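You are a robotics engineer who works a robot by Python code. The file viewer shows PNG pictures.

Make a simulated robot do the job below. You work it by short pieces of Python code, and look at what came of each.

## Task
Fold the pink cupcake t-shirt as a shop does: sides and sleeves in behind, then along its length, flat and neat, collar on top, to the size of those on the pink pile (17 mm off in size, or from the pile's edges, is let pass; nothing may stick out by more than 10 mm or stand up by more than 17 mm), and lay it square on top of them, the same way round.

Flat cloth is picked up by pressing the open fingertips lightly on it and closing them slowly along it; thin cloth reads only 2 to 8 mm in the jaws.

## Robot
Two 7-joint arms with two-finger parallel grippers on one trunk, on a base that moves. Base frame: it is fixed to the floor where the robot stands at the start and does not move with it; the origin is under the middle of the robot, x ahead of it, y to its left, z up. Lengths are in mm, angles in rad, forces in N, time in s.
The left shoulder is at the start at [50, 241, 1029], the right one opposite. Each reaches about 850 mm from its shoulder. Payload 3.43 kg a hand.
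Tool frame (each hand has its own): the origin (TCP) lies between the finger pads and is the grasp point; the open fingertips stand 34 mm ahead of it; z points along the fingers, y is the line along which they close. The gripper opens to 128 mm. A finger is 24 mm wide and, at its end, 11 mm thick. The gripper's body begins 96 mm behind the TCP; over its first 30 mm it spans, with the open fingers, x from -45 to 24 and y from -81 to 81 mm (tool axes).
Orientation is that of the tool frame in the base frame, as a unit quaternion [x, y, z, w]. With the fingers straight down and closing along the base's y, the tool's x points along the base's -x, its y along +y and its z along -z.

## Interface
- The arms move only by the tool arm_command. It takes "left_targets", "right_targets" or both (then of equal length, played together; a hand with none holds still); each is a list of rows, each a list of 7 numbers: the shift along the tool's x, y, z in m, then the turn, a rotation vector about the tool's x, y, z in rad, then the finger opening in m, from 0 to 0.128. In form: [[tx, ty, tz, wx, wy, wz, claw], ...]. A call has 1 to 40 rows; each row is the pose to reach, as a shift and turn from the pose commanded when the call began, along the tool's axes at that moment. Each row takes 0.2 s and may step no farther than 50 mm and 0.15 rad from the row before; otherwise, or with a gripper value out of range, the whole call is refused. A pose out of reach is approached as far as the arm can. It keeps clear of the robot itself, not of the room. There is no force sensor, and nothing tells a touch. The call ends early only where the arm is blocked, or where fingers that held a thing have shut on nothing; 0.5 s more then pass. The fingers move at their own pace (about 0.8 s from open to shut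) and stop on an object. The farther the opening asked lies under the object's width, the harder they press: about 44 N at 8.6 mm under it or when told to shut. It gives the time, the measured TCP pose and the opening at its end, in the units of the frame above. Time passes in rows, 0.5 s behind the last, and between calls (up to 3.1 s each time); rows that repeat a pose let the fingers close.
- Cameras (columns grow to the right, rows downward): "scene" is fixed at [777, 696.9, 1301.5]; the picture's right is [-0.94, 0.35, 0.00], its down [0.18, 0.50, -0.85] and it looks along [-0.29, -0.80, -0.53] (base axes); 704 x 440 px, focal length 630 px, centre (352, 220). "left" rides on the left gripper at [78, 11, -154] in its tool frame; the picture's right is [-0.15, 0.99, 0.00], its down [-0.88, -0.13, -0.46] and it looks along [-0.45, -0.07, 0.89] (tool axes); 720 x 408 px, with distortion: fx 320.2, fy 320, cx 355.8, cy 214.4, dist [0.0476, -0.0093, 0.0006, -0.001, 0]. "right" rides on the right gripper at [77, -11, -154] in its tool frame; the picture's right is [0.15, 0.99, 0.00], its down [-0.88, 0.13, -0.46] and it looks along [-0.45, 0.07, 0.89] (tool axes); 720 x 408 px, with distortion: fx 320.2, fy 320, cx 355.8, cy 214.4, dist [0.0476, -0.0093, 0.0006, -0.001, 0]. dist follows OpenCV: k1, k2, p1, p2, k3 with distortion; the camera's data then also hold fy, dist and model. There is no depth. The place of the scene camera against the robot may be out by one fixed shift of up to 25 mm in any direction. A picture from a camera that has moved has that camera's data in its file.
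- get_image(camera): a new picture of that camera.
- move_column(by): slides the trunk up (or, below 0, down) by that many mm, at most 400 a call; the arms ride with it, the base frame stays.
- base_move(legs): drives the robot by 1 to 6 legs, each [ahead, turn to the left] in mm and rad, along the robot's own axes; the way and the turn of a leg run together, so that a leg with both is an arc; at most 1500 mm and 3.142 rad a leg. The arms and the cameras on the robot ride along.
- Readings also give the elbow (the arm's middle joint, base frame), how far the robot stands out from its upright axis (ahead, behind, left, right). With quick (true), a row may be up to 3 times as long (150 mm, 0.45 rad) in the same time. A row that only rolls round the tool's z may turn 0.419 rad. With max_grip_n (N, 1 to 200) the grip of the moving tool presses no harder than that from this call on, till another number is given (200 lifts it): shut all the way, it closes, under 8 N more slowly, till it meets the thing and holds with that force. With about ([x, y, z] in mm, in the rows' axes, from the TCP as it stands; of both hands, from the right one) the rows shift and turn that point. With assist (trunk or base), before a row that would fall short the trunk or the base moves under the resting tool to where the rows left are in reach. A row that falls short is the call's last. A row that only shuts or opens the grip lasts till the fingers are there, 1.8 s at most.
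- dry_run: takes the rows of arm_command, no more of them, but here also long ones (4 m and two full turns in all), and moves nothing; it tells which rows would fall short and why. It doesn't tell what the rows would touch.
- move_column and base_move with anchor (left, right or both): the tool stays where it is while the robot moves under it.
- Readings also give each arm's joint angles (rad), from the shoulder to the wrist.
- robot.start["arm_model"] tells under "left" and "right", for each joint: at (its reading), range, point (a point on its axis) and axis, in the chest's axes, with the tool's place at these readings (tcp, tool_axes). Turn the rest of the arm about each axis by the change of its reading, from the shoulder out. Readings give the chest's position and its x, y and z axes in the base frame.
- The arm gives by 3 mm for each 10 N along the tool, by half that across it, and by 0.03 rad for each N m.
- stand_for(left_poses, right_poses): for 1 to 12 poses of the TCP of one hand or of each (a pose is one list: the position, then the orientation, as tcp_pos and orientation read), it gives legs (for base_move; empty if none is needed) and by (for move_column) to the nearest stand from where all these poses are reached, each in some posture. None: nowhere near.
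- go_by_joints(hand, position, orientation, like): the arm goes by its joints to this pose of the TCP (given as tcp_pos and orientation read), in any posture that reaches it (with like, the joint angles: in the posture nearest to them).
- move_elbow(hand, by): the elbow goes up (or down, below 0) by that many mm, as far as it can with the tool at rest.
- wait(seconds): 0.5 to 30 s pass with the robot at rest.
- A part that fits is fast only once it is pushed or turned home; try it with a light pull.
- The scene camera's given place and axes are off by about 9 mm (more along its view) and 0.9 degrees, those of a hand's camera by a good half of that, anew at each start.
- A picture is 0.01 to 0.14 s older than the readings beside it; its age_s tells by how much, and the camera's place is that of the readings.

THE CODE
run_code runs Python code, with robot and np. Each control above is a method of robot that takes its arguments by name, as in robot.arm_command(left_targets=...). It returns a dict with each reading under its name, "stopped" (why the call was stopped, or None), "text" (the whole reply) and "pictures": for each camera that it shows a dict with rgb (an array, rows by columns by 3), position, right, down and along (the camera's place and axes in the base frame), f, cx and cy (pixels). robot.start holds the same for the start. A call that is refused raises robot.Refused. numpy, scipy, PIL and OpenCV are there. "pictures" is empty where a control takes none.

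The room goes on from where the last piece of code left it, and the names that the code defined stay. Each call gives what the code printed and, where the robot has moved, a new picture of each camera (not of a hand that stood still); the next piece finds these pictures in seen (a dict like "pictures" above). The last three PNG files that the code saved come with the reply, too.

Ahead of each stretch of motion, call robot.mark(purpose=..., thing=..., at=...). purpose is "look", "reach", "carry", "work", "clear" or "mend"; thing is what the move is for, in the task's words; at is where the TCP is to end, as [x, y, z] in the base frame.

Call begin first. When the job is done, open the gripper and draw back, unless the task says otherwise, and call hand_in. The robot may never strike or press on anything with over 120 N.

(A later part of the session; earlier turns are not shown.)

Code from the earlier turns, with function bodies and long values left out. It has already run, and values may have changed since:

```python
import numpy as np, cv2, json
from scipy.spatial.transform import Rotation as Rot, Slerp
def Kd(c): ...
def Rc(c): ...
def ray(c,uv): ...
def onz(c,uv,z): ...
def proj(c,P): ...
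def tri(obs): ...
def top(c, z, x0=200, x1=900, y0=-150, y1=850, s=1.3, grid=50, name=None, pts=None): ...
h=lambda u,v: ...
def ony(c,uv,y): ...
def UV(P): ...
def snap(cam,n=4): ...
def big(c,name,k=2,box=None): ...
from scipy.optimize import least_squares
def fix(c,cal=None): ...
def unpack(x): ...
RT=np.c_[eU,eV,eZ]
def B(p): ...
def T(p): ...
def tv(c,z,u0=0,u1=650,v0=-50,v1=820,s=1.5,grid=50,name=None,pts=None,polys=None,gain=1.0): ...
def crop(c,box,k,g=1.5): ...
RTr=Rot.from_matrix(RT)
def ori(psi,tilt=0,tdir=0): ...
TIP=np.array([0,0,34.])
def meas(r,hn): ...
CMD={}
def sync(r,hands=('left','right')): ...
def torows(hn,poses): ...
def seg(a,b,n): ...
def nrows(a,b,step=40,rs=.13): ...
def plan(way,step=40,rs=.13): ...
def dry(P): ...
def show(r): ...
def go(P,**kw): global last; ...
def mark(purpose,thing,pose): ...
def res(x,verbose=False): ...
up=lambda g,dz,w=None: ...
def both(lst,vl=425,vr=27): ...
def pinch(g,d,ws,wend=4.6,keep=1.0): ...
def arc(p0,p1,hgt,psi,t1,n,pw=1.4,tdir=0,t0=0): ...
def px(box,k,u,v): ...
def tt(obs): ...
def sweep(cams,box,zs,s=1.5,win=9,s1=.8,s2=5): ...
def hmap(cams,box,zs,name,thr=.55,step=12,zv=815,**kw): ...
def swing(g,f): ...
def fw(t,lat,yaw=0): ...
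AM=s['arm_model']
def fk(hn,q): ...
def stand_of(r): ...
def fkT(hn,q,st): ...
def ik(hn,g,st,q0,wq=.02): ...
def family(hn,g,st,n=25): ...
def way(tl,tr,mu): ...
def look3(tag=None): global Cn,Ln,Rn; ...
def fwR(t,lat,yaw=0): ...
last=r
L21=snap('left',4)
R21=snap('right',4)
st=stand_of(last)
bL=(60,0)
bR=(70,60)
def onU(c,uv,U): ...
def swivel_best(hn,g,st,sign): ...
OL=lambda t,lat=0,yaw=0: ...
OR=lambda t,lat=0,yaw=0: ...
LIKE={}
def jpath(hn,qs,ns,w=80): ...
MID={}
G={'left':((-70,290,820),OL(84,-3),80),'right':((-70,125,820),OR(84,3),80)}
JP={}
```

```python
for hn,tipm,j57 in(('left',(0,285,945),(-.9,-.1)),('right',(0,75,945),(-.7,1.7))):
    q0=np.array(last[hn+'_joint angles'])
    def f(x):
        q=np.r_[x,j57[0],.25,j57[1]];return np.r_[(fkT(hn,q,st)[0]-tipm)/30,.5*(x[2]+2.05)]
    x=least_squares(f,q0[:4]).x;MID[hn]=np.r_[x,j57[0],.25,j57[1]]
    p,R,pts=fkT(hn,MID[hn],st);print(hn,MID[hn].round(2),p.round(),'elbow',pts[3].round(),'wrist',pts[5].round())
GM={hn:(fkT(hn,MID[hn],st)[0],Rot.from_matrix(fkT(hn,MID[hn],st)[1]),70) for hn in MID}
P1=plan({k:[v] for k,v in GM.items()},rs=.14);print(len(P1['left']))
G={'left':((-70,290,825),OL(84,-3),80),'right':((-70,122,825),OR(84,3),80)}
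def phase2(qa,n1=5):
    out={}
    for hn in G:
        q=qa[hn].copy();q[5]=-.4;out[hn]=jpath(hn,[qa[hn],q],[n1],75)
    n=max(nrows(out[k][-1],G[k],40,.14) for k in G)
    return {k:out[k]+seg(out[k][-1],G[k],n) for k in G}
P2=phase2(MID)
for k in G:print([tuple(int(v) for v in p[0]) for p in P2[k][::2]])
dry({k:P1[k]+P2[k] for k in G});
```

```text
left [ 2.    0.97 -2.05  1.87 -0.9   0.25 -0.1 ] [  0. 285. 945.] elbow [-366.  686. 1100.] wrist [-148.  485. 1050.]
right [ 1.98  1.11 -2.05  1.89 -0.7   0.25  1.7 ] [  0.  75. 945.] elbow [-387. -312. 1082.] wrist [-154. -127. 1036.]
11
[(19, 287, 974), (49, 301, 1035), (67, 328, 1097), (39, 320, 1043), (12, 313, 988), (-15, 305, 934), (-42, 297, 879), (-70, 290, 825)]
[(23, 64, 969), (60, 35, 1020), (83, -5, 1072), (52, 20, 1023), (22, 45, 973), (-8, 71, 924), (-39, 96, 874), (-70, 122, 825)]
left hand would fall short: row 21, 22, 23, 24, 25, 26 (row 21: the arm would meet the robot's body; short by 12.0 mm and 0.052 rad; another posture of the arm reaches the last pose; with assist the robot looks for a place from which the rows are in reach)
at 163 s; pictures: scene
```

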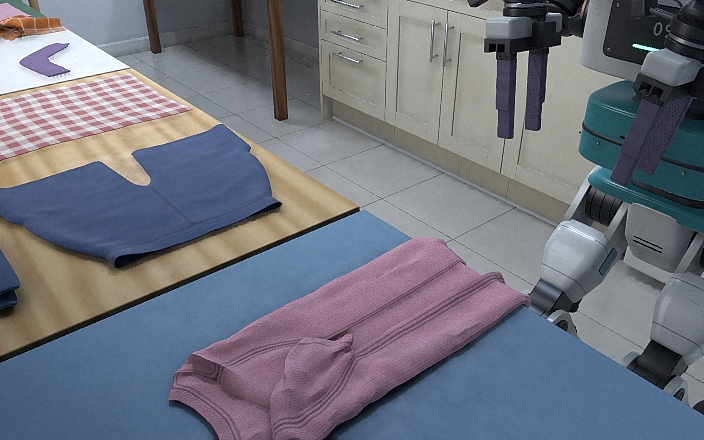

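```python
def make(hn,tipm,j5,j7,j3):
    q0=np.array(last[hn+'_joint angles'])
    def f(x):
        q=np.r_[x,j5,0,j7];return np.r_[(fkT(hn,q,st)[0]-tipm)/30,.5*(x[2]-j3)]
    x=least_squares(f,q0[:4]).x;qm=np.r_[x,j5,0,j7]
    q,_,_=ik(hn,G[hn],st,LIKE[hn],.01)
    pts=fkT(hn,qm,st)[2];w=pts[5];sh=pts[1];dd=np.linalg.norm(w-sh);ax=(w-sh)/dd
    mv=(w[1]+sh[1])/2+np.sqrt(306**2-dd**2/4)*np.sqrt(1-ax[1]**2)
    return jpath(hn,[q0,qm,q],[14,14]),qm,pts,mv
for tipm,j5,j3 in(((-35,255,915),-.7,-2.1),((-35,255,915),-.7,-2.3),((-10,265,925),-.7,-2.2)):
    pl,qm,pts,mv=make('left',tipm,j5,.1,j3);pr,_,_,_=make('right',(tipm[0],40,tipm[2]),-.6,1.55,j3)
    print(qm.round(2),'elbow',pts[3].round(),'wrist',pts[5].round(),'max elbow V',round(mv),'min tip gap',round(min(np.linalg.norm(a_[0]-b_[0]) for a_,b_ in zip(pl,pr))))
    print([tuple(int(v) for v in p[0]) for p in pl[::3]],max((a_[1].inv()*b_[1]).magnitude() for a_,b_ in zip(pl[:-1],pl[1:])))
    dry({'left':pl,'right':pr})
```

```text
[ 1.91  0.99 -2.1   2.02 -0.7   0.    0.1 ] elbow [-365.  689. 1081.] wrist [-184.  466.  994.] max elbow V 699 min tip gap 40
[(-234, 272, 893), (-222, 225, 891), (-186, 196, 902), (-127, 196, 915), (-58, 233, 917), (-23, 234, 914), (-14, 222, 904), (-16, 231, 882), (-33, 255, 853), (-69, 289, 824)] 0.13449854754353513
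every row is in reach
[ 2.12  0.9  -2.3   2.02 -0.7   0.    0.1 ] elbow [-361.  673. 1126.] wrist [-182.  458. 1017.] max elbow V 695 min tip gap 60
[(-234, 274, 893), (-219, 232, 888), (-183, 205, 895), (-126, 203, 906), (-57, 236, 914), (-25, 231, 914), (-16, 216, 907), (-17, 224, 887), (-33, 250, 858), (-69, 289, 824)] 0.12630802429912644
every row is in reach
[ 2.03  0.93 -2.2   1.96 -0.7   0.    0.1 ] elbow [-359.  678. 1107.] wrist [-168.  466. 1013.] max elbow V 693 min tip gap 48
[(-233, 273, 894), (-214, 227, 893), (-171, 201, 904), (-107, 203, 918), (-34, 243, 925), (-3, 241, 922), (0, 224, 911), (-7, 230, 888), (-29, 254, 857), (-69, 289, 824)] 0.1304787589403047
every row is in reach
at 163 s; pictures: scene
```

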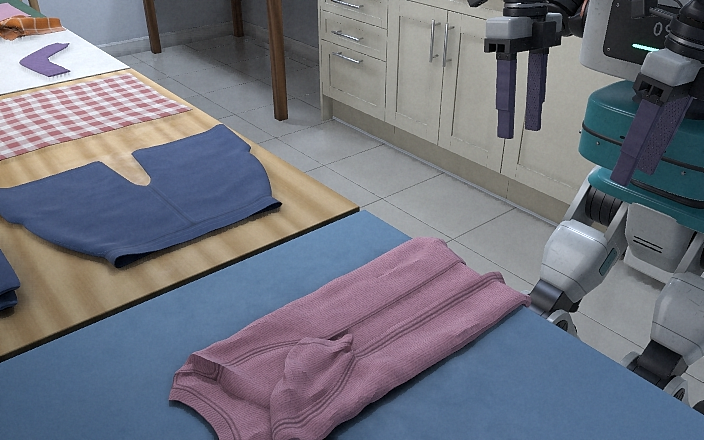

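```python
pl,qm,pts,mv=make('left',(-35,255,915),-.7,.1,-2.3);pr,_,_,_=make('right',(-35,40,915),-.6,1.55,-2.3)
pl=[(p,R,60 if i<16 else 80) for i,(p,R,w) in enumerate(pl)]
pr=[(p+[0,-65*np.sin(np.pi*min(i+1,13)/13)**1.5 if i<12 else 0,0],R,60 if i<16 else 80) for i,(p,R,w) in enumerate(pr)]
print([round(np.linalg.norm(a_[0]-b_[0])) for a_,b_ in zip(pl,pr)])
P={'left':pl,'right':pr};d=dry(P)
if 'every row' in d['text']:
    mark("reach","pink cupcake t-shirt",pl[-1]);r=go(P);look3();big(Ln,'a.png');big(Rn,'b.png')
```

```text
[168, 153, 142, 135, 129, 124, 119, 115, 112, 114, 121, 138, 168, 215, 191, 170, 153, 139, 128, 121, 117, 116, 118, 123, 130, 140, 153, 168]
left hand would fall short: row 23, 24, 25, 26, 27, 28 (row 23: the arm would meet the robot's body; short by 4.0 mm and 0.035 rad; another posture of the arm reaches the last pose; with assist the robot looks for a place from which the rows are in reach)
at 163 s; pictures: scene
```

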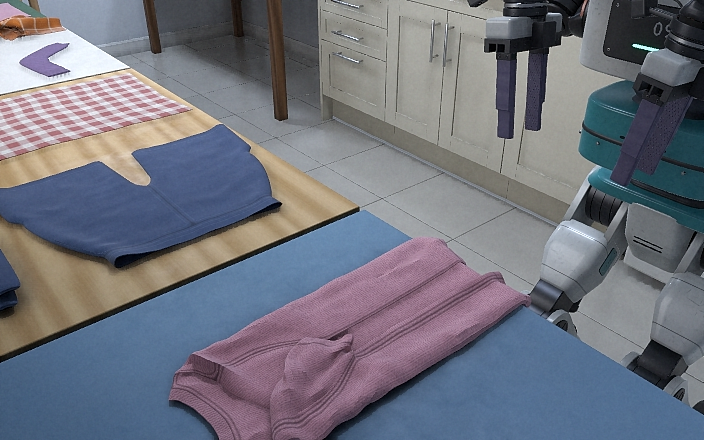

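```python
def straight(hn,g,n): return seg(CMD[hn],g,n)
P={'left':straight('left',pl[10],11),'right':straight('right',(pr[10][0]+[0,15,0],pr[10][1],60),11)}
print(P['left'][-1][0].round(),P['right'][-1][0].round(),[nrows(CMD[k],P[k][-1],48,.148) for k in P])
d=dry(P)
if 'every row' in d['text']:
    mark("reach","pink cupcake t-shirt",G['left']);r=go(P)
    st=stand_of(last)
    G={'left':((-75,288,855),OL(82,-3),80),'right':((-75,122,855),OR(82,3),80)}
    for hn in G:
        q0=np.array(last[hn+'_joint angles']);q,ep,er=ik(hn,G[hn],st,np.r_[1.65,.5,-2.2,2.3,-.2,-1.7,.5],.01);LIKE[hn]=q
        print(hn,q.round(2),[tuple(int(v) for v in fkT(hn,q0+(q-q0)*f,st)[0]) for f in np.linspace(0,1,7)])
```

```text
[-104.  211.  910.] [-86. 107. 929.] [9, 7]
every row is in reach
left tip [-104.8  210.5  909.7] err [-0.6 -0.1 -0.3] rot err [-0.002  0.     0.   ] w 60.2 elbow [-349.  678. 1070.] q [1.794, 0.939, -1.766, 2.039, -1.227, 0.494, 0.361]
right tip [-86.9 107.9 929.6] err [-0.6  0.5  0.4] rot err [ 0.001 -0.004 -0.005] w 60.0 elbow [-414. -327. 1073.] q [1.99, 1.208, -2.039, 2.122, -0.935, 0.305, 2.032]
stopped None t 165.9 chest [-588.  196. 1030.] [540.0, 280.0, 540.0, 590.0]
left [ 1.59  0.44 -2.17  2.33 -0.14 -1.82  0.49] [(-105, 210, 909), (-120, 144, 948), (-113, 118, 977), (-89, 124, 978), (-64, 158, 948), (-56, 215, 899), (-74, 288, 854)]
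right [ 1.57  0.4  -2.14  2.31 -0.12 -1.86  0.49] [(-86, 107, 930), (-71, 160, 956), (-54, 187, 965), (-39, 194, 954), (-34, 182, 925), (-45, 156, 887), (-74, 121, 854)]
at 166 s; pictures: scene, right, left
```

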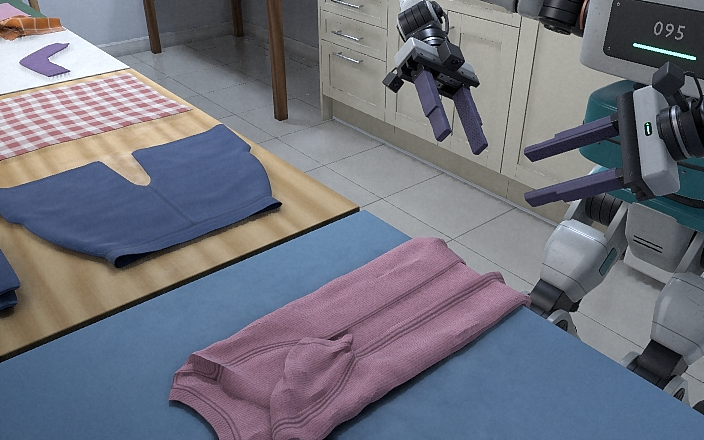

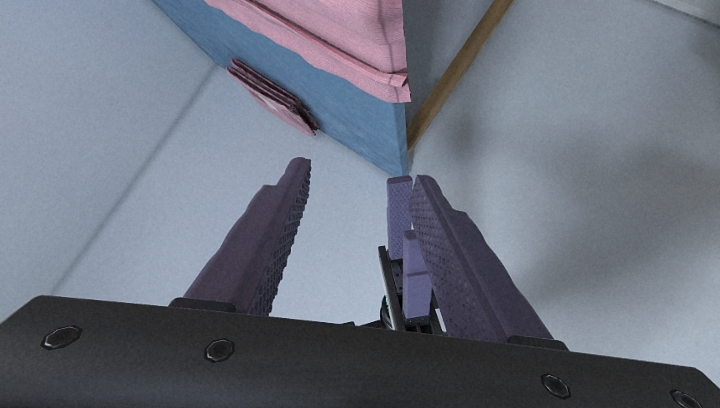

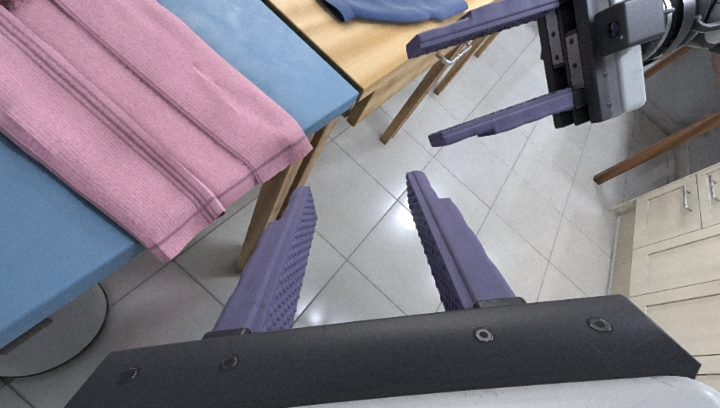

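```python
show(last)
print({k:(np.round(v[0],1),v[2]) for k,v in CMD.items()})
print(list(last.keys()))
print(last['text'][:2500])
print(TIP, G, LIKE)
```

```text
left tip [-104.8  210.5  909.7] err [-0.6 -0.1 -0.3] rot err [-0.002  0.     0.   ] w 60.2 elbow [-349.  678. 1070.] q [1.794, 0.939, -1.766, 2.039, -1.227, 0.494, 0.361]
right tip [-86.9 107.9 929.6] err [-0.6  0.5  0.4] rot err [ 0.001 -0.004 -0.005] w 60.0 elbow [-414. -327. 1073.] q [1.99, 1.208, -2.039, 2.122, -0.935, 0.305, 2.032]
stopped None t 165.9 chest [-588.  196. 1030.] [540.0, 280.0, 540.0, 590.0]
<lambda> (t, lat=0, yaw=0)
<lambda> (t, lat=0, yaw=0)
{'left': (array([-104.1,  210.6,  910. ]), np.float64(60.0)), 'right': (array([-86.4, 107.4, 929.1]), np.float64(60.0))}
['stopped', 'text', 'time_s', 'left_tcp_pos', 'left_orientation', 'left_width', 'left_joint angles', 'left_elbow', 'right_tcp_pos', 'right_orientation', 'right_width', 'right_joint angles', 'right_elbow', "left joints allow a turn about the tool's z of", "right joints allow a turn about the tool's z of", 'trunk travel left (down, up)', 'robot x, y, heading', 'stands out', 'chest position', 'chest axes', 'pictures']
time_s: 165.9
left_tcp_pos: [287.1, 105.4, 927.5]
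left_orientation: [0.867, -0.098, 0.358, 0.332]
left_width: 60.2
left_joint angles: [1.794, 0.939, -1.766, 2.039, -1.227, 0.494, 0.361]
left_elbow: [-80.0, 443.0, 1070.0]
right_tcp_pos: [351.6, -38.2, 942.7]
right_orientation: [0.68, -0.48, -0.236, -0.501]
right_width: 60.0
right_joint angles: [1.99, 1.208, -2.039, 2.122, -0.935, 0.305, 2.032]
right_elbow: [194.0, -526.0, 1073.0]
left joints allow a turn about the tool's z of: [3.316, -4.189]
right joints allow a turn about the tool's z of: [1.92, -5.236]
trunk travel left (down, up): [-201.0, 200.0]
robot x, y, heading: [-148.2, -91.3, 0.35]
stands out: [540.0, 280.0, 540.0, 590.0]
chest position: [-145.1, -91.2, 1030.2]
chest axes: [[0.9391, 0.3436, -0.0001], [-0.3436, 0.9391, -0.0001], [0.0, 0.0001, 1.0]]
[ 0.  0. 34.] {'left': ((-75, 288, 855), Rotation.from_matrix(array([[ 5.18266263e-02,  1.39173101e-01,  9.88910941e-01],
                            [ 9.98629535e-01,  1.38777878e-16, -5.23359562e-02],
                            [-7.28375732e-03,  9.90268069e-01, -1.38982369e-01]])), 80), 'right': ((-75, 122, 855), Rotation.from_matrix(array([[ 5.18266263e-02, -1.39173101e-01,  9.88910941e-01],
                            [-9.98629535e-01,  1.38777878e-16,  5.23359562e-02],
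                            [-7.28375732e-03, -9.90268069e-01, -1.38982369e-01]])), 80)} {'left': array([ 1.58880739,  0.43885529, -2.16773867,  2.33100717, -0.142463  ,
       -1.82095843,  0.49370421]), 'right': array([ 1.57027655,  0.39872403, -2.14229475,  2.31349422, -0.11775474,
       -1.86342498,  0.48791737])}
at 166 s; pictures: none, as the robot has not moved
```

```python
st=stand_of(last);print(st)
for hn in ['left','right']:
    print(hn,[ (np.round(j['range'],2).tolist()) for j in robot.start['arm_model'][hn]['joints']] if 'joints' in robot.start['arm_model'][hn] else robot.start['arm_model'][hn].keys())
look3()
```

```text
(array([-588.27062545,  196.43604871, 1030.2       ]), np.float64(0.596674836980901))
left dict_keys(['at', 'range', 'point', 'axis', 'slides', 'tcp', 'tool_axes'])
right dict_keys(['at', 'range', 'point', 'axis', 'slides', 'tcp', 'tool_axes'])
at 166 s; pictures: none, as the robot has not moved
```

```python
from PIL import Image
for k,c in [('L',Ln),('R',Rn),('C',Cn)]:
    Image.fromarray(c['rgb']).save(f'/tmp/now_{k}.png')
print(np.round(AM['left']['range'],2).tolist());print(np.round(AM['right']['range'],2).tolist())
qL=np.array(last['left_joint angles']);qR=np.array(last['right_joint angles'])
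for hn,q in [('left',qL),('right',qR)]:
    for f in np.linspace(0,1,11):
        qq=q+(LIKE[hn]-q)*f
        p,R,pts=fkT(hn,qq,st)
        print(hn,round(f,1),np.round(p),'dir',np.round(R[:,2],2),'camx',np.round(R[:,0],2),'elb',np.round(pts[3]),'wr',np.round(pts[5]))
```

```text
[[-1.15, 2.97], [-0.4, 2.57], [-2.57, 2.57], [0.03, 2.51], [-2.86, 2.86], [-2.01, 2.01], [-3.0, 3.0]]
[[-1.15, 2.97], [-0.4, 2.57], [-2.57, 2.57], [0.03, 2.51], [-2.86, 2.86], [-2.01, 2.01], [-3.0, 3.0]]
left 0.0 [-105.  211.  910.] dir [ 0.31 -0.79 -0.52] camx [ 0.7  -0.18  0.69] elb [-348.  679. 1070.] wr [-188.  425. 1051.]
left 0.1 [-117.  166.  933.] dir [ 0.29 -0.88 -0.36] camx [ 0.75 -0.03  0.66] elb [-336.  669. 1068.] wr [-196.  405. 1031.]
left 0.2 [-121.  137.  956.] dir [ 0.31 -0.93 -0.21] camx [0.79 0.14 0.6 ] elb [-324.  658. 1065.] wr [-206.  387. 1012.]
left 0.3 [-117.  121.  973.] dir [ 0.38 -0.92 -0.07] camx [0.82 0.3  0.49] elb [-313.  647. 1061.] wr [-219.  370.  993.]
left 0.4 [-105.  117.  982.] dir [ 0.47 -0.88  0.02] camx [0.82 0.45 0.35] elb [-302.  636. 1057.] wr [-233.  355.  975.]
left 0.5 [-89. 124. 978.] dir [ 0.59 -0.81  0.08] camx [0.78 0.59 0.21] elb [-293.  624. 1053.] wr [-248.  342.  958.]
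left 0.6 [-73. 142. 964.] dir [ 0.71 -0.7   0.08] camx [0.69 0.72 0.09] elb [-283.  611. 1048.] wr [-265.  330.  942.]
left 0.7 [-61. 168. 939.] dir [ 0.82 -0.56  0.04] camx [ 0.57  0.82 -0.01] elb [-275.  598. 1042.] wr [-283.  320.  928.]
left 0.8 [-56. 202. 909.] dir [ 0.91 -0.41 -0.02] camx [ 0.41  0.91 -0.06] elb [-267.  585. 1037.] wr [-302.  313.  915.]
left 0.9 [-61. 243. 880.] dir [ 0.97 -0.24 -0.09] camx [ 0.23  0.97 -0.06] elb [-260.  572. 1030.] wr [-322.  307.  903.]
left 1.0 [-75. 288. 855.] dir [ 0.99 -0.05 -0.14] camx [ 0.05  1.   -0.01] elb [-254.  558. 1024.] wr [-342.  302.  893.]
right 0.0 [-87. 108. 930.] dir [ 0.46  0.8  -0.38] camx [ 0.26 -0.53 -0.8 ] elb [-413. -326. 1074.] wr [-209. -109. 1034.]
right 0.1 [-78. 142. 947.] dir [ 0.49  0.83 -0.27] camx [ 0.37 -0.48 -0.8 ] elb [-391. -315. 1077.] wr [-210.  -82. 1019.]
right 0.2 [-68. 168. 960.] dir [ 0.54  0.82 -0.16] camx [ 0.45 -0.45 -0.77] elb [-369. -302. 1077.] wr [-214.  -55. 1003.]
right 0.3 [-58. 184. 965.] dir [ 0.61  0.79 -0.08] camx [ 0.5  -0.45 -0.74] elb [-348. -287. 1076.] wr [-221.  -30.  986.]
right 0.4 [-48. 193. 964.] dir [ 0.68  0.73 -0.02] camx [ 0.51 -0.5  -0.7 ] elb [-328. -271. 1073.] wr [-231.   -5.  970.]
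right 0.5 [-39. 194. 955.] dir [0.76 0.65 0.  ] camx [ 0.5  -0.58 -0.65] elb [-309. -253. 1068.] wr [-244.   18.  954.]
right 0.6 [-34. 189. 939.] dir [ 0.83  0.55 -0.  ] camx [ 0.45 -0.68 -0.58] elb [-292. -234. 1061.] wr [-259.   39.  939.]
right 0.7 [-35. 178. 918.] dir [ 0.9   0.44 -0.03] camx [ 0.37 -0.79 -0.49] elb [-276. -213. 1052.] wr [-277.   59.  925.]
right 0.8 [-42. 163. 895.] dir [ 0.95  0.32 -0.07] camx [ 0.27 -0.89 -0.36] elb [-263. -192. 1042.] wr [-297.   77.  913.]
right 0.9 [-55. 144. 873.] dir [ 0.98  0.19 -0.11] camx [ 0.16 -0.97 -0.2 ] elb [-251. -169. 1031.] wr [-319.   94.  902.]
right 1.0 [-75. 122. 855.] dir [ 0.99  0.05 -0.14] camx [ 0.05 -1.   -0.01] elb [-242. -146. 1019.] wr [-342.  108.  892.]
at 166 s; pictures: now_L.png, now_R.png, now_C.png
```

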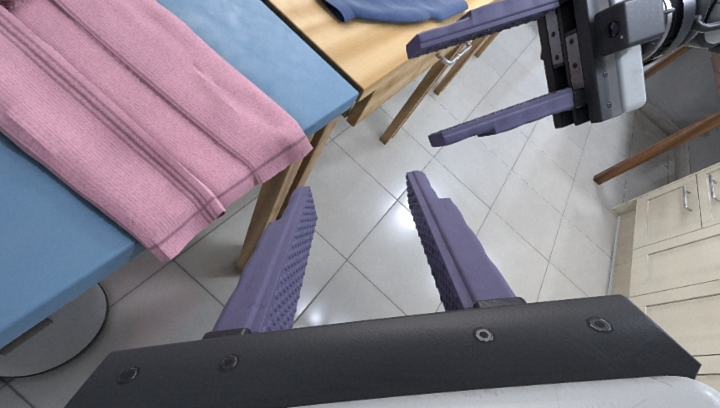

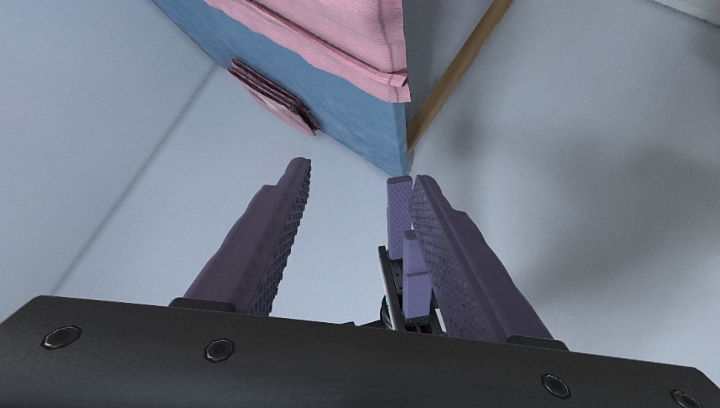

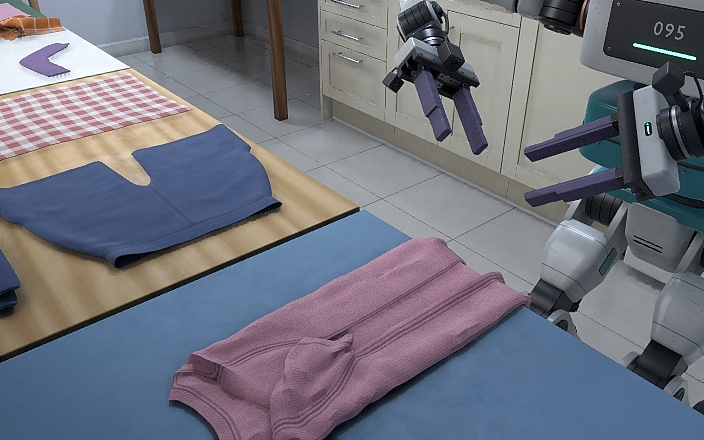

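```python
def handpts(hn,q,w):
    p,R,pts=fkT(hn,q,st)
    loc=[]
    for s in np.linspace(0,130,8):
        for y in (-w/2-6,w/2+6): loc.append([0,y,-s])
    for s in (130,160,190):
        for y in (-70,-35,0,35,70):
            for x in (-40,0,24): loc.append([x,y,-s])
    for s in (170,190,210):
        for y in (-25,25): loc.append([90,y,-s])
    for s in (220,250,270): loc.append([0,0,-s])
    return p+np.array(loc)@R.T
from scipy.spatial.distance import cdist
def clear(hn,qs,other,qo,w=70,wo=60):
    O=handpts(other,qo,wo);m=1e9;zmin=1e9;L=0;pp=None;vm=[]
    for a,b in zip(qs[:-1],qs[1:]):
        for f in np.linspace(0,1,15):
            P=handpts(hn,a+(b-a)*f,w);m=min(m,cdist(P,O).min());
            over=P[P[:,0]>-60]
            if len(over): zmin=min(zmin,over[:,2].min())
            p=fkT(hn,a+(b-a)*f,st)[0];vm.append(p)
            if pp is not None:L+=np.linalg.norm(p-pp)
            pp=p
    vm=np.array(vm)
    return round(m),round(zmin),round(L),np.round(vm.min(0)),np.round(vm.max(0))
print('direct R',clear('right',[qR,LIKE['right']],'left',qL))
print('direct L after R',clear('left',[qL,LIKE['left']],'right',LIKE['right']))
print('direct L',clear('left',[qL,LIKE['left']],'right',qR))
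for fa,fb in [(0,.35),(.1,.4),(.2,.5),(.3,.6),(.4,.6)]:
    for hn,q,o,qo in [('right',qR,'left',qL),('left',qL,'right',LIKE['right']),('left',qL,'right',qR)]:
        d=LIKE[hn]-q;qm=q+d*np.array([fa]*4+[fb]*3)
        print(fa,fb,hn,clear(hn,[q,qm,LIKE[hn]],o,qo),np.round(fkT(hn,qm,st)[0]),np.round(qm,2))
```

```text
direct R (29, 843, 252, array([-87., 108., 855.]), array([-34., 194., 966.]))
direct L after R (37, 873, 362, array([-121.,  117.,  855.]), array([-56., 288., 982.]))
direct L (32, 873, 362, array([-121.,  117.,  855.]), array([-56., 288., 982.]))
0 0.35 right (56, 844, 489, array([-87.,  30., 855.]), array([  23.,  122., 1079.])) [  18.   30. 1079.] [ 1.99  1.21 -2.04  2.12 -0.65 -0.45  1.49]
0 0.35 left (73, 850, 506, array([-105.,  186.,  855.]), array([ -16.,  288., 1101.])) [ -21.  219. 1101.] [ 1.79  0.94 -1.77  2.04 -0.85 -0.32  0.41]
0 0.35 left (72, 850, 506, array([-105.,  186.,  855.]), array([ -16.,  288., 1101.])) [ -21.  219. 1101.] [ 1.79  0.94 -1.77  2.04 -0.85 -0.32  0.41]
0.1 0.4 right (54, 841, 440, array([-87.,  56., 855.]), array([  20.,  123., 1061.])) [  18.   56. 1061.] [ 1.95  1.13 -2.05  2.14 -0.61 -0.56  1.41]
0.1 0.4 left (72, 846, 478, array([-105.,  173.,  855.]), array([ -19.,  288., 1085.])) [ -25.  203. 1085.] [ 1.77  0.89 -1.81  2.07 -0.79 -0.43  0.41]
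0.1 0.4 left (70, 846, 478, array([-105.,  173.,  855.]), array([ -19.,  288., 1085.])) [ -25.  203. 1085.] [ 1.77  0.89 -1.81  2.07 -0.79 -0.43  0.41]
0.2 0.5 right (60, 838, 438, array([-87.,  55., 855.]), array([  27.,  122., 1052.])) [  27.   55. 1052.] [ 1.91  1.05 -2.06  2.16 -0.53 -0.78  1.26]
0.2 0.5 left (70, 842, 489, array([-105.,  164.,  855.]), array([ -10.,  288., 1081.])) [ -12.  213. 1081.] [ 1.75  0.84 -1.85  2.1  -0.68 -0.66  0.43]
0.2 0.5 left (69, 842, 489, array([-105.,  164.,  855.]), array([ -10.,  288., 1081.])) [ -12.  213. 1081.] [ 1.75  0.84 -1.85  2.1  -0.68 -0.66  0.43]
0.3 0.6 right (62, 835, 435, array([-87.,  49., 855.]), array([  33.,  127., 1035.])) [  33.   49. 1034.] [ 1.86  0.97 -2.07  2.18 -0.44 -1.    1.11]
0.3 0.6 left (69, 838, 494, array([-105.,  157.,  855.]), array([   2.,  288., 1066.])) [   2.  232. 1065.] [ 1.73  0.79 -1.89  2.13 -0.58 -0.89  0.44]
0.3 0.6 left (67, 838, 494, array([-105.,  157.,  855.]), array([   2.,  288., 1066.])) [   2.  232. 1065.] [ 1.73  0.79 -1.89  2.13 -0.58 -0.89  0.44]
0.4 0.6 right (54, 831, 347, array([-87.,  98., 855.]), array([  16.,  143., 1008.])) [  16.   98. 1002.] [ 1.82  0.88 -2.08  2.2  -0.44 -1.    1.11]
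0.4 0.6 left (66, 846, 432, array([-107.,  145.,  855.]), array([ -19.,  288., 1034.])) [ -19.  199. 1030.] [ 1.71  0.74 -1.93  2.16 -0.58 -0.89  0.44]
0.4 0.6 left (63, 846, 432, array([-107.,  145.,  855.]), array([ -19.,  288., 1034.])) [ -19.  199. 1030.] [ 1.71  0.74 -1.93  2.16 -0.58 -0.89  0.44]
at 166 s; pictures: none, as the robot has not moved
```

```python
def gbj(hn,g,like):
    global last
    r=robot.go_by_joints(hand=hn,position=[float(x) for x in B(np.array(g[0],float)-g[1].apply(TIP))],orientation=[float(x) for x in (RTr*g[1]).as_quat()],like=[float(x) for x in like])
    last=r
    w={k:CMD[k][2] for k in CMD};sync(r,hands=(hn,))
    for k in CMD:CMD[k]=CMD[k][:2]+(w[k],)
    show(r)
    if r['stopped']:print(r['text'])
    return r
print('R direct after L',clear('right',[qR,LIKE['right']],'left',LIKE['left']))
qm=qL+(LIKE['left']-qL)*np.array([.4]*4+[.6]*3)
p,R,_=fkT('left',qm,st)
mark('reach','hem of the pink cupcake t-shirt',G['left'])
r=gbj('left',(p,Rot.from_matrix(R),60),qm)
```

```text
R direct after L (76, 843, 252, array([-87., 108., 855.]), array([-34., 194., 966.]))
Traceback (most recent call last):
  File "code70", line 14, in <module>
    r=gbj('left',(p,Rot.from_matrix(R),60),qm)
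  File "code70", line 3, in gbj
    r=robot.go_by_joints(hand=hn,position=[float(x) for x in B(np.array(g[0],float)-g[1].apply(TIP))],orientation=[float(x) for x in (RTr*g[1]).as_quat()],like=[float(x) for x in like])
Refused: it found no way there; nothing moved
at 166 s; pictures: scene
```

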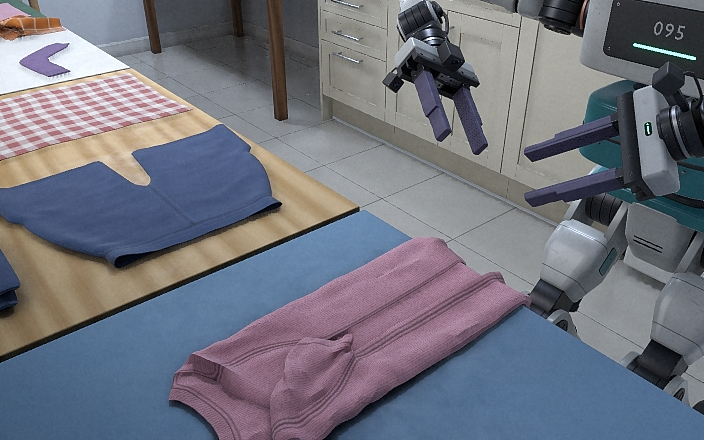

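```python
done=None
for hn,q,fa,fb in [('left',qL,.3,.6),('left',qL,.2,.5),('left',qL,0,.35),('right',qR,.4,.6),('right',qR,.3,.6),('right',qR,.2,.5),('right',qR,0,.35)]:
    qm=q+(LIKE[hn]-q)*np.array([fa]*4+[fb]*3)
    p,R,_=fkT(hn,qm,st)
    try:
        mark('reach','hem of the pink cupcake t-shirt',G[hn])
        r=gbj(hn,(p,Rot.from_matrix(R),60),qm);done=(hn,fa,fb);break
    except robot.Refused as e: print(hn,fa,fb,e)
print(done)
```

```text
left tip [   1.9  232.2 1064.8] err [0. 0. 0.] rot err [0. 0. 0.] w 60.2 elbow [-314.  648. 1057.] q [1.719, 0.794, -1.868, 2.128, -0.574, -0.887, 0.431]
right tip [-86.4 107.2 929.3] err [-0.1 -0.2  0.2] rot err [-0.    -0.002 -0.005] w 60.0 elbow [-414. -327. 1073.] q [1.99, 1.208, -2.037, 2.119, -0.932, 0.311, 2.03]
stopped None t 168.2 chest [-588.  196. 1029.] [610.0, 280.0, 520.0, 590.0]
('left', 0.3, 0.6)
at 168 s; pictures: scene, left
```

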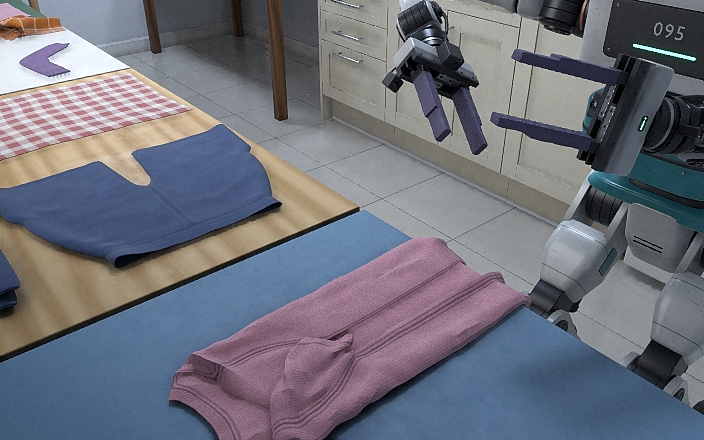

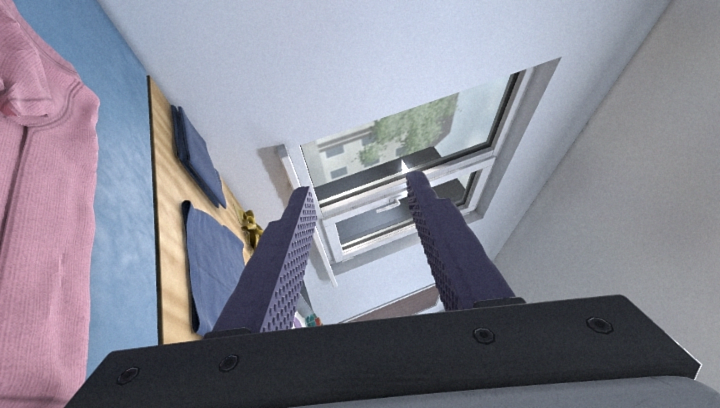

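```python
qL=np.array(last['left_joint angles']);qR=np.array(last['right_joint angles'])
print(clear('right',[qR,LIKE['right']],'left',qL))
mark('reach','hem of the pink cupcake t-shirt',G['right'])
try:
    r=gbj('right',G['right'],LIKE['right'])
except robot.Refused as e: print(e)
```

```text
(65, 843, 253, array([-86., 107., 855.]), array([-34., 194., 965.]))
left tip [   1.7  231.9 1064.9] err [-0.2 -0.2  0.1] rot err [ 0.002 -0.001 -0.002] w 60.2 elbow [-314.  648. 1058.] q [1.712, 0.794, -1.869, 2.126, -0.583, -0.888, 0.433]
right tip [-74.6 121.9 855.5] err [0. 0. 0.] rot err [0. 0. 0.] w 60.0 elbow [-243. -148. 1017.] q [1.56, 0.405, -2.133, 2.313, -0.126, -1.859, 0.476]
stopped None t 172.2 chest [-588.  196. 1031.] [610.0, 280.0, 520.0, 420.0]
at 172 s; pictures: scene, right
```

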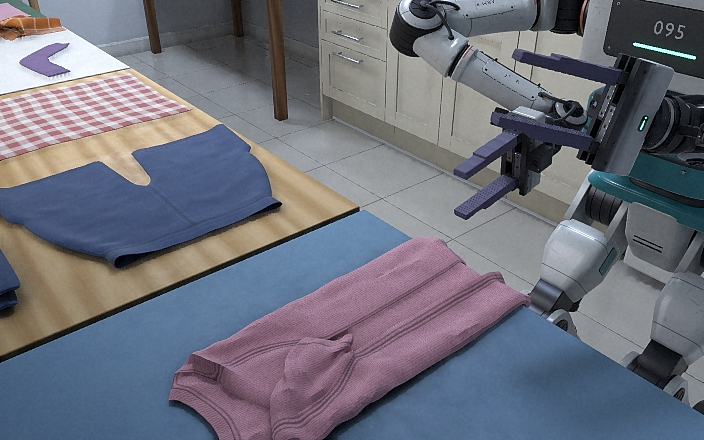

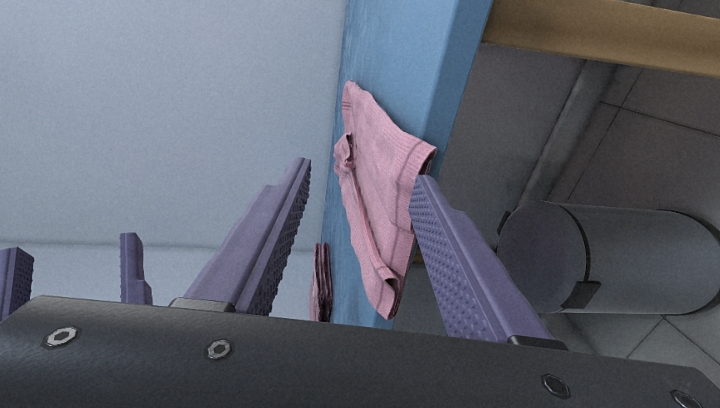

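```python
PRE={'left':((-52,282,808),OL(86,-3),64),'right':((-52,130,808),OR(86,3),64)}
P=plan({'left':[((-62,280,900),OL(82,-10),64),PRE['left']],'right':[((-66,126,832),OR(84,3),64),PRE['right']]},step=35,rs=.1)
print(len(P['left']))
q=np.array(last['left_joint angles'])
for g in P['left']:
    q,e1,e2=ik('left',g,st,q);print(np.round(g[0]),np.round(q,2),round(e1,1),round(e2,3))
d=dry(P)
```

```text
9
[  -9.  240. 1037.] [ 1.7   0.79 -1.9   2.2  -0.48 -1.    0.36] 0.0 0.0
[ -19.  248. 1010.] [ 1.68  0.78 -1.92  2.27 -0.4  -1.12  0.31] 0.0 0.0
[-30. 256. 982.] [ 1.66  0.76 -1.93  2.32 -0.34 -1.23  0.28] 0.0 0.0
[-41. 264. 955.] [ 1.62  0.73 -1.94  2.35 -0.28 -1.35  0.27] 0.0 0.0
[-51. 272. 927.] [ 1.58  0.69 -1.94  2.38 -0.22 -1.46  0.26] 0.0 0.0
[-62. 280. 900.] [ 1.53  0.66 -1.94  2.4  -0.17 -1.56  0.26] 0.0 0.0
[-59. 281. 869.] [ 1.45  0.6  -1.99  2.32 -0.28 -1.62  0.3 ] 0.0 0.0
[-55. 281. 839.] [ 1.37  0.54 -2.04  2.23 -0.37 -1.68  0.34] 0.0 0.0
[-52. 282. 808.] [ 1.3   0.48 -2.07  2.13 -0.44 -1.72  0.39] 0.0 0.0
every row is in reach
at 172 s; pictures: scene
```

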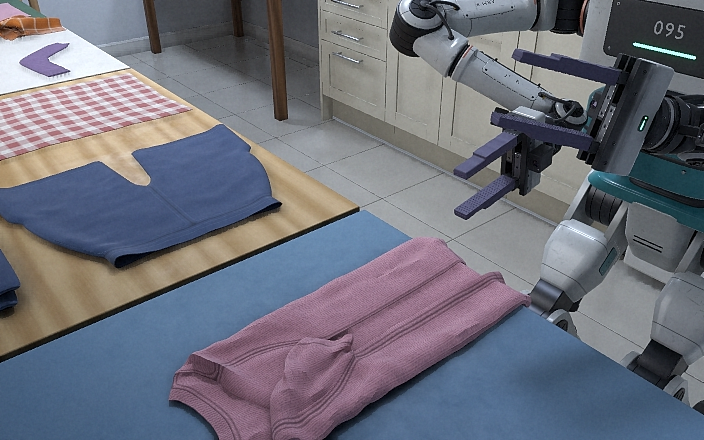

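```python
mark('reach','hem of the pink cupcake t-shirt',PRE['left'])
r=go(P)
look3()
big(Ln,'/tmp/a.png',2,(150,0,600,340));big(Rn,'/tmp/b.png',2,(150,0,600,340))
```

```text
left tip [-53.1 282.3 807.8] err [-1.1  0.3 -0.2] rot err [-0.002 -0.001 -0.002] w 63.1 elbow [-272.  568.  945.] q [1.302, 0.48, -2.079, 2.131, -0.44, -1.721, 0.393]
right tip [-51.9 130.2 808.1] err [0.1 0.2 0.1] rot err [-0.005 -0.003  0.001] w 63.1 elbow [-256. -151.  948.] q [1.319, 0.417, -2.091, 2.107, -0.394, -1.773, 0.405]
stopped None t 174.5 chest [-588.  196. 1030.] [540.0, 280.0, 440.0, 420.0]
at 174 s; pictures: scene, right, left, a.png, b.png
```

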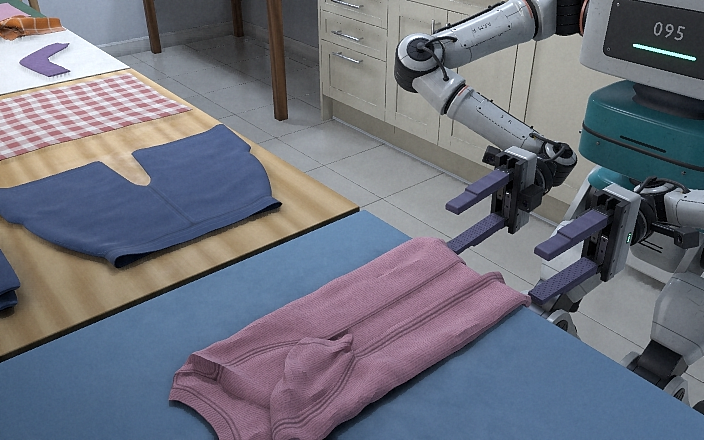

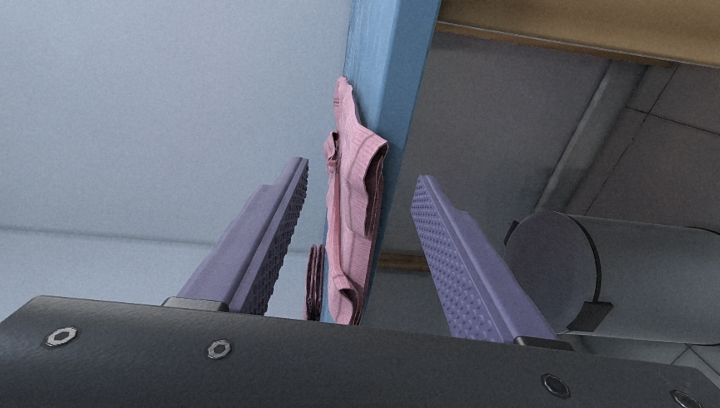

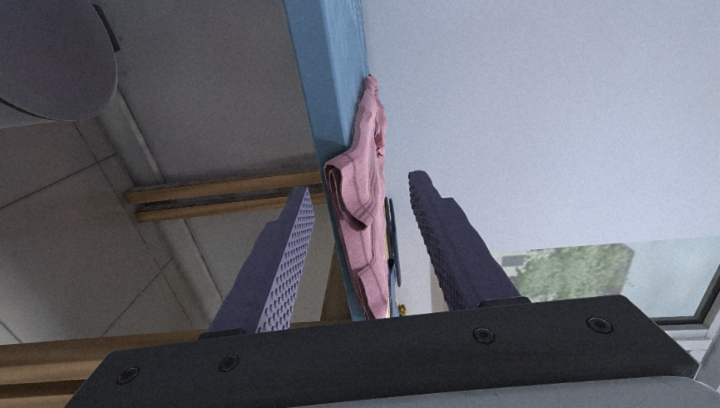

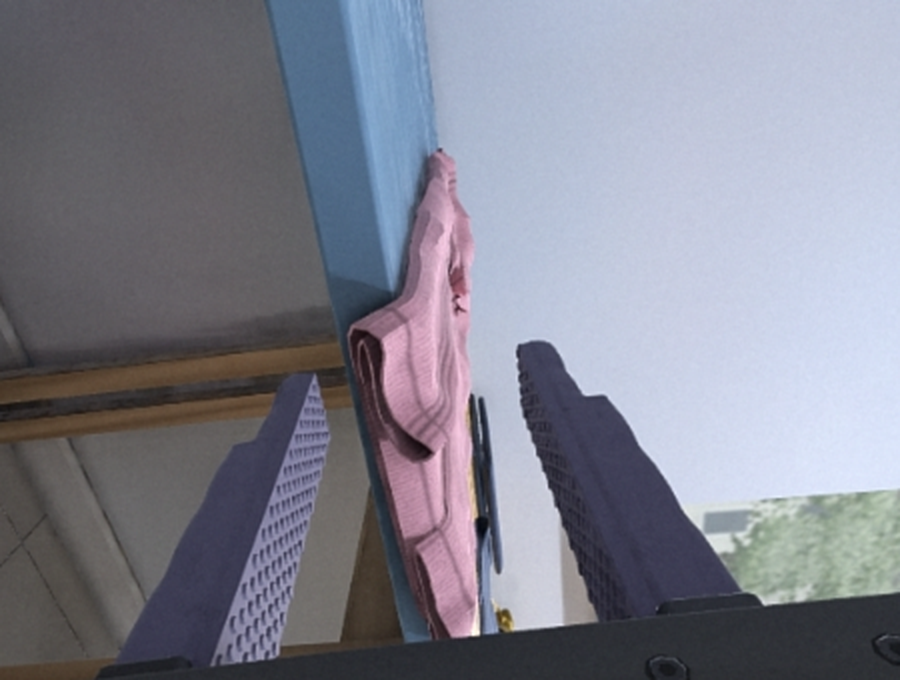

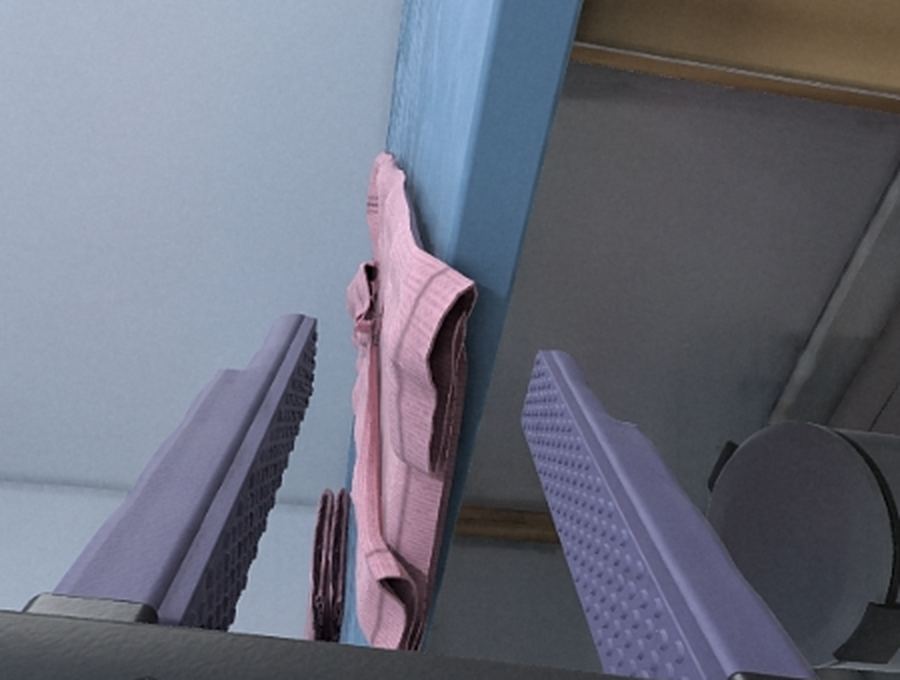

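```python
f=lambda u,v:(150+u/2,v/2)
print('Lflap',tt([(Ln,f(432,457)),(Rn,f(381,581))]))
print('Rflap',tt([(Rn,f(432,472)),(Ln,f(415,545))]))
for U in (-26,-20,-14):
    print(U,'Lcorner',onU(Ln,f(350,335),U),'Rcorner',onU(Rn,f(475,290),U))
for U in (-8,-4,0):
    print(U,'L top',onU(Ln,f(343,0),U),onU(Ln,f(386,280),U),'L bot',onU(Ln,f(267,0),U),onU(Ln,f(330,290),U),onU(Ln,f(402,635),U))
    print(U,'R top',onU(Rn,f(500,0),U),onU(Rn,f(456,250),U),'R bot',onU(Rn,f(583,0),U),onU(Rn,f(500,350),U),onU(Rn,f(430,645),U))
big(Ln,'/tmp/a.png',5,(290,130,420,320));big(Rn,'/tmp/b.png',5,(310,110,440,320))
```

```text
Lflap (array([-24.6, 239.5, 806.7]), [[0.6, -0.1], [0.6, 0.1]])
Rflap (array([-16.4, 188.4, 792.4]), [[1.3, 0.2], [1.1, -0.3]])
-26 Lcorner [[-26.         294.70474079 784.40452405]] Rcorner [[-26.         111.05364649 793.21517626]]
-20 Lcorner [[-20.         292.35801641 783.08875057]] Rcorner [[-20.         112.93955509 791.98692734]]
-14 Lcorner [[-14.         290.01129203 781.77297708]] Rcorner [[-14.         114.8254637  790.75867842]]
-8 L top [[ -8.         391.07611225 799.63573671]] [[ -8.         307.07530238 797.85182318]] L bot [[ -8.         394.31702459 777.34888893]] [[ -8.         306.04903392 776.64691121]] [[ -8.         122.31469874 774.48390648]]
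-8 R top [[ -8.          35.25931303 799.13584503]] [[ -8.         104.04798553 798.61000781]] R bot [[ -8.          31.94182152 776.21854037]] [[ -8.         137.69457062 775.91515606]] [[ -8.         294.81079138 776.05485019]]
-4 L top [[ -4.         391.32855179 799.0955178 ]] [[ -4.         305.85186262 797.28026122]] L bot [[ -4.         394.62640638 776.41709407]] [[ -4.         304.80756281 775.70278273]] [[ -4.         117.84504802 773.50177439]]
-4 R top [[ -4.          34.99157643 798.4968525 ]] [[ -4.         105.06816412 797.96117015]] R bot [[ -4.          31.61197225 775.15047219]] [[ -4.         139.34470684 774.84140768]] [[ -4.         299.40258008 774.98371726]]
0 L top [[  0.         391.58099132 798.55529889]] [[  0.         304.62842286 796.70869927]] L bot [[  0.         394.93578817 775.48529921]] [[  0.         303.56609169 774.75865425]] [[  0.         113.37539731 772.5196423 ]]
0 R top [[  0.          34.72383982 797.85785997]] [[  0.         106.08834272 797.31233248]] R bot [[  0.          31.28212298 774.082404  ]] [[  0.         140.99484306 773.76765929]] [[  0.         303.99436878 773.91258434]]
at 174 s; pictures: a.png, b.png
```

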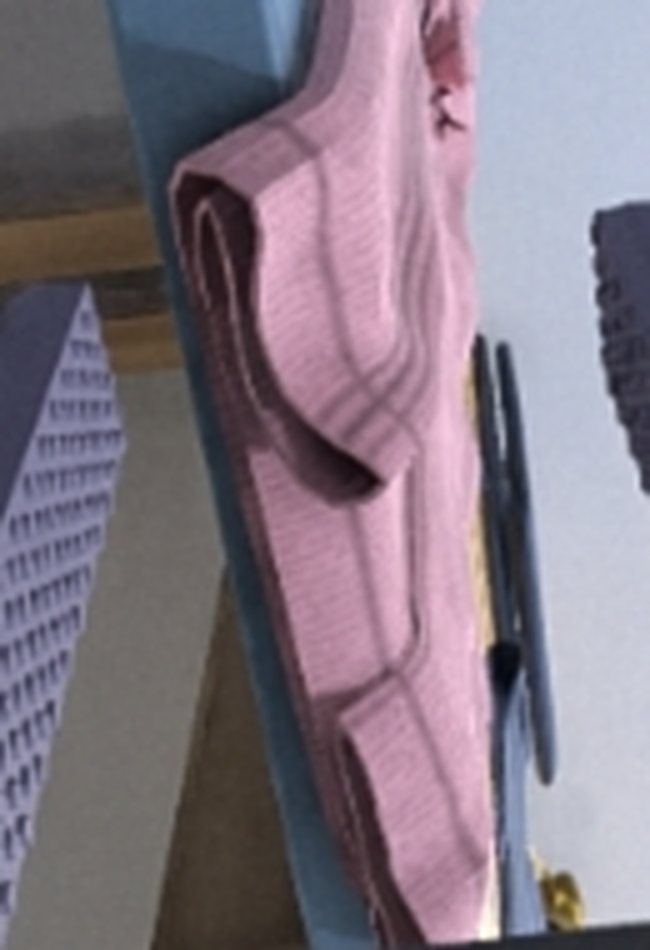

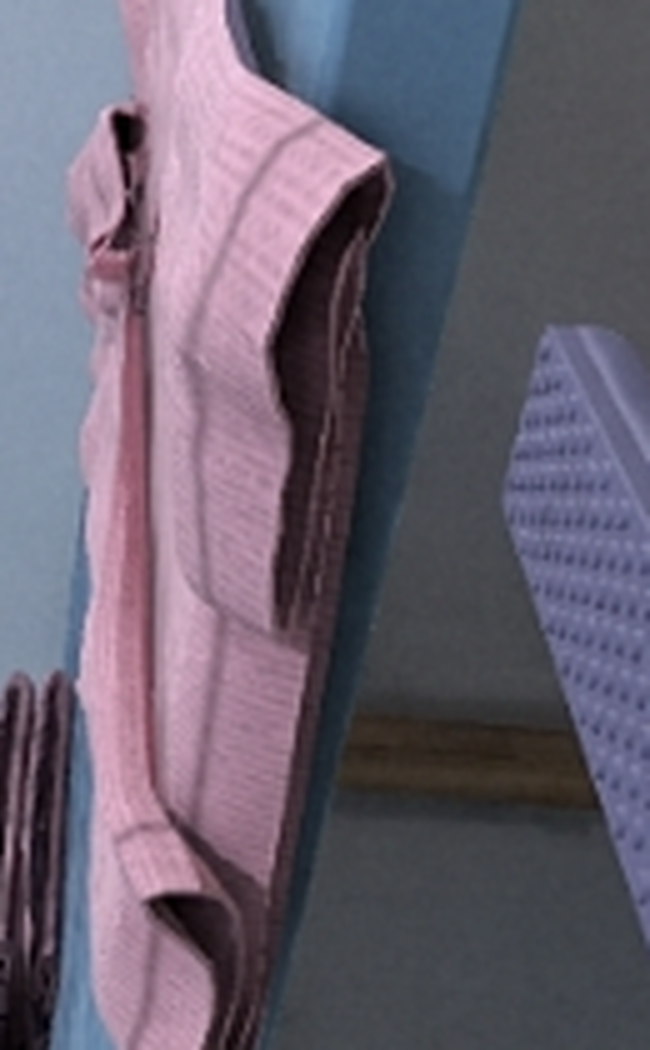

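```python
VL,VR=279,130
def HL(u,z,w,t=90,v=None): return ((u,VL if v is None else v,z),OL(t,0),w)
def HR(u,z,w,t=90,v=None): return ((u,VR if v is None else v,z),OR(t,0),w)
way=[(-30,798,54),(-12,797,52),(-6,797,52),(-6,806,52),(-10,813,52),(-14,819,52),(-16,825.5,52)]
P=plan({'left':[HL(*a) for a in way],'right':[HR(*a) for a in way]},step=25,rs=.1)
print(len(P['left']))
d=dry(P)
if 'every row' in d['text']:
    mark('reach','hem of the pink cupcake t-shirt',P['left'][-1])
    r=go(P)
    look3()
    big(Ln,'/tmp/a.png',4,(280,110,460,320));big(Rn,'/tmp/b.png',4,(280,110,460,320))
```

```text
8
every row is in reach
left tip [-16.4 279.6 825.9] err [-0.4  0.6  0.4] rot err [ 0.003  0.002 -0.002] w 52.0 elbow [-264.  554.  949.] q [1.318, 0.431, -2.032, 2.007, -0.422, -1.703, 0.389]
right tip [-16.3 129.8 825.6] err [-0.3 -0.2  0.1] rot err [-0.003  0.001 -0.002] w 51.0 elbow [-255. -144.  945.] q [1.306, 0.396, -2.018, 1.988, -0.408, -1.74, 0.377]
stopped None t 176.7 chest [-588.  196. 1030.] [570.0, 280.0, 420.0, 410.0]
at 177 s; pictures: scene, right, left, a.png, b.png
```

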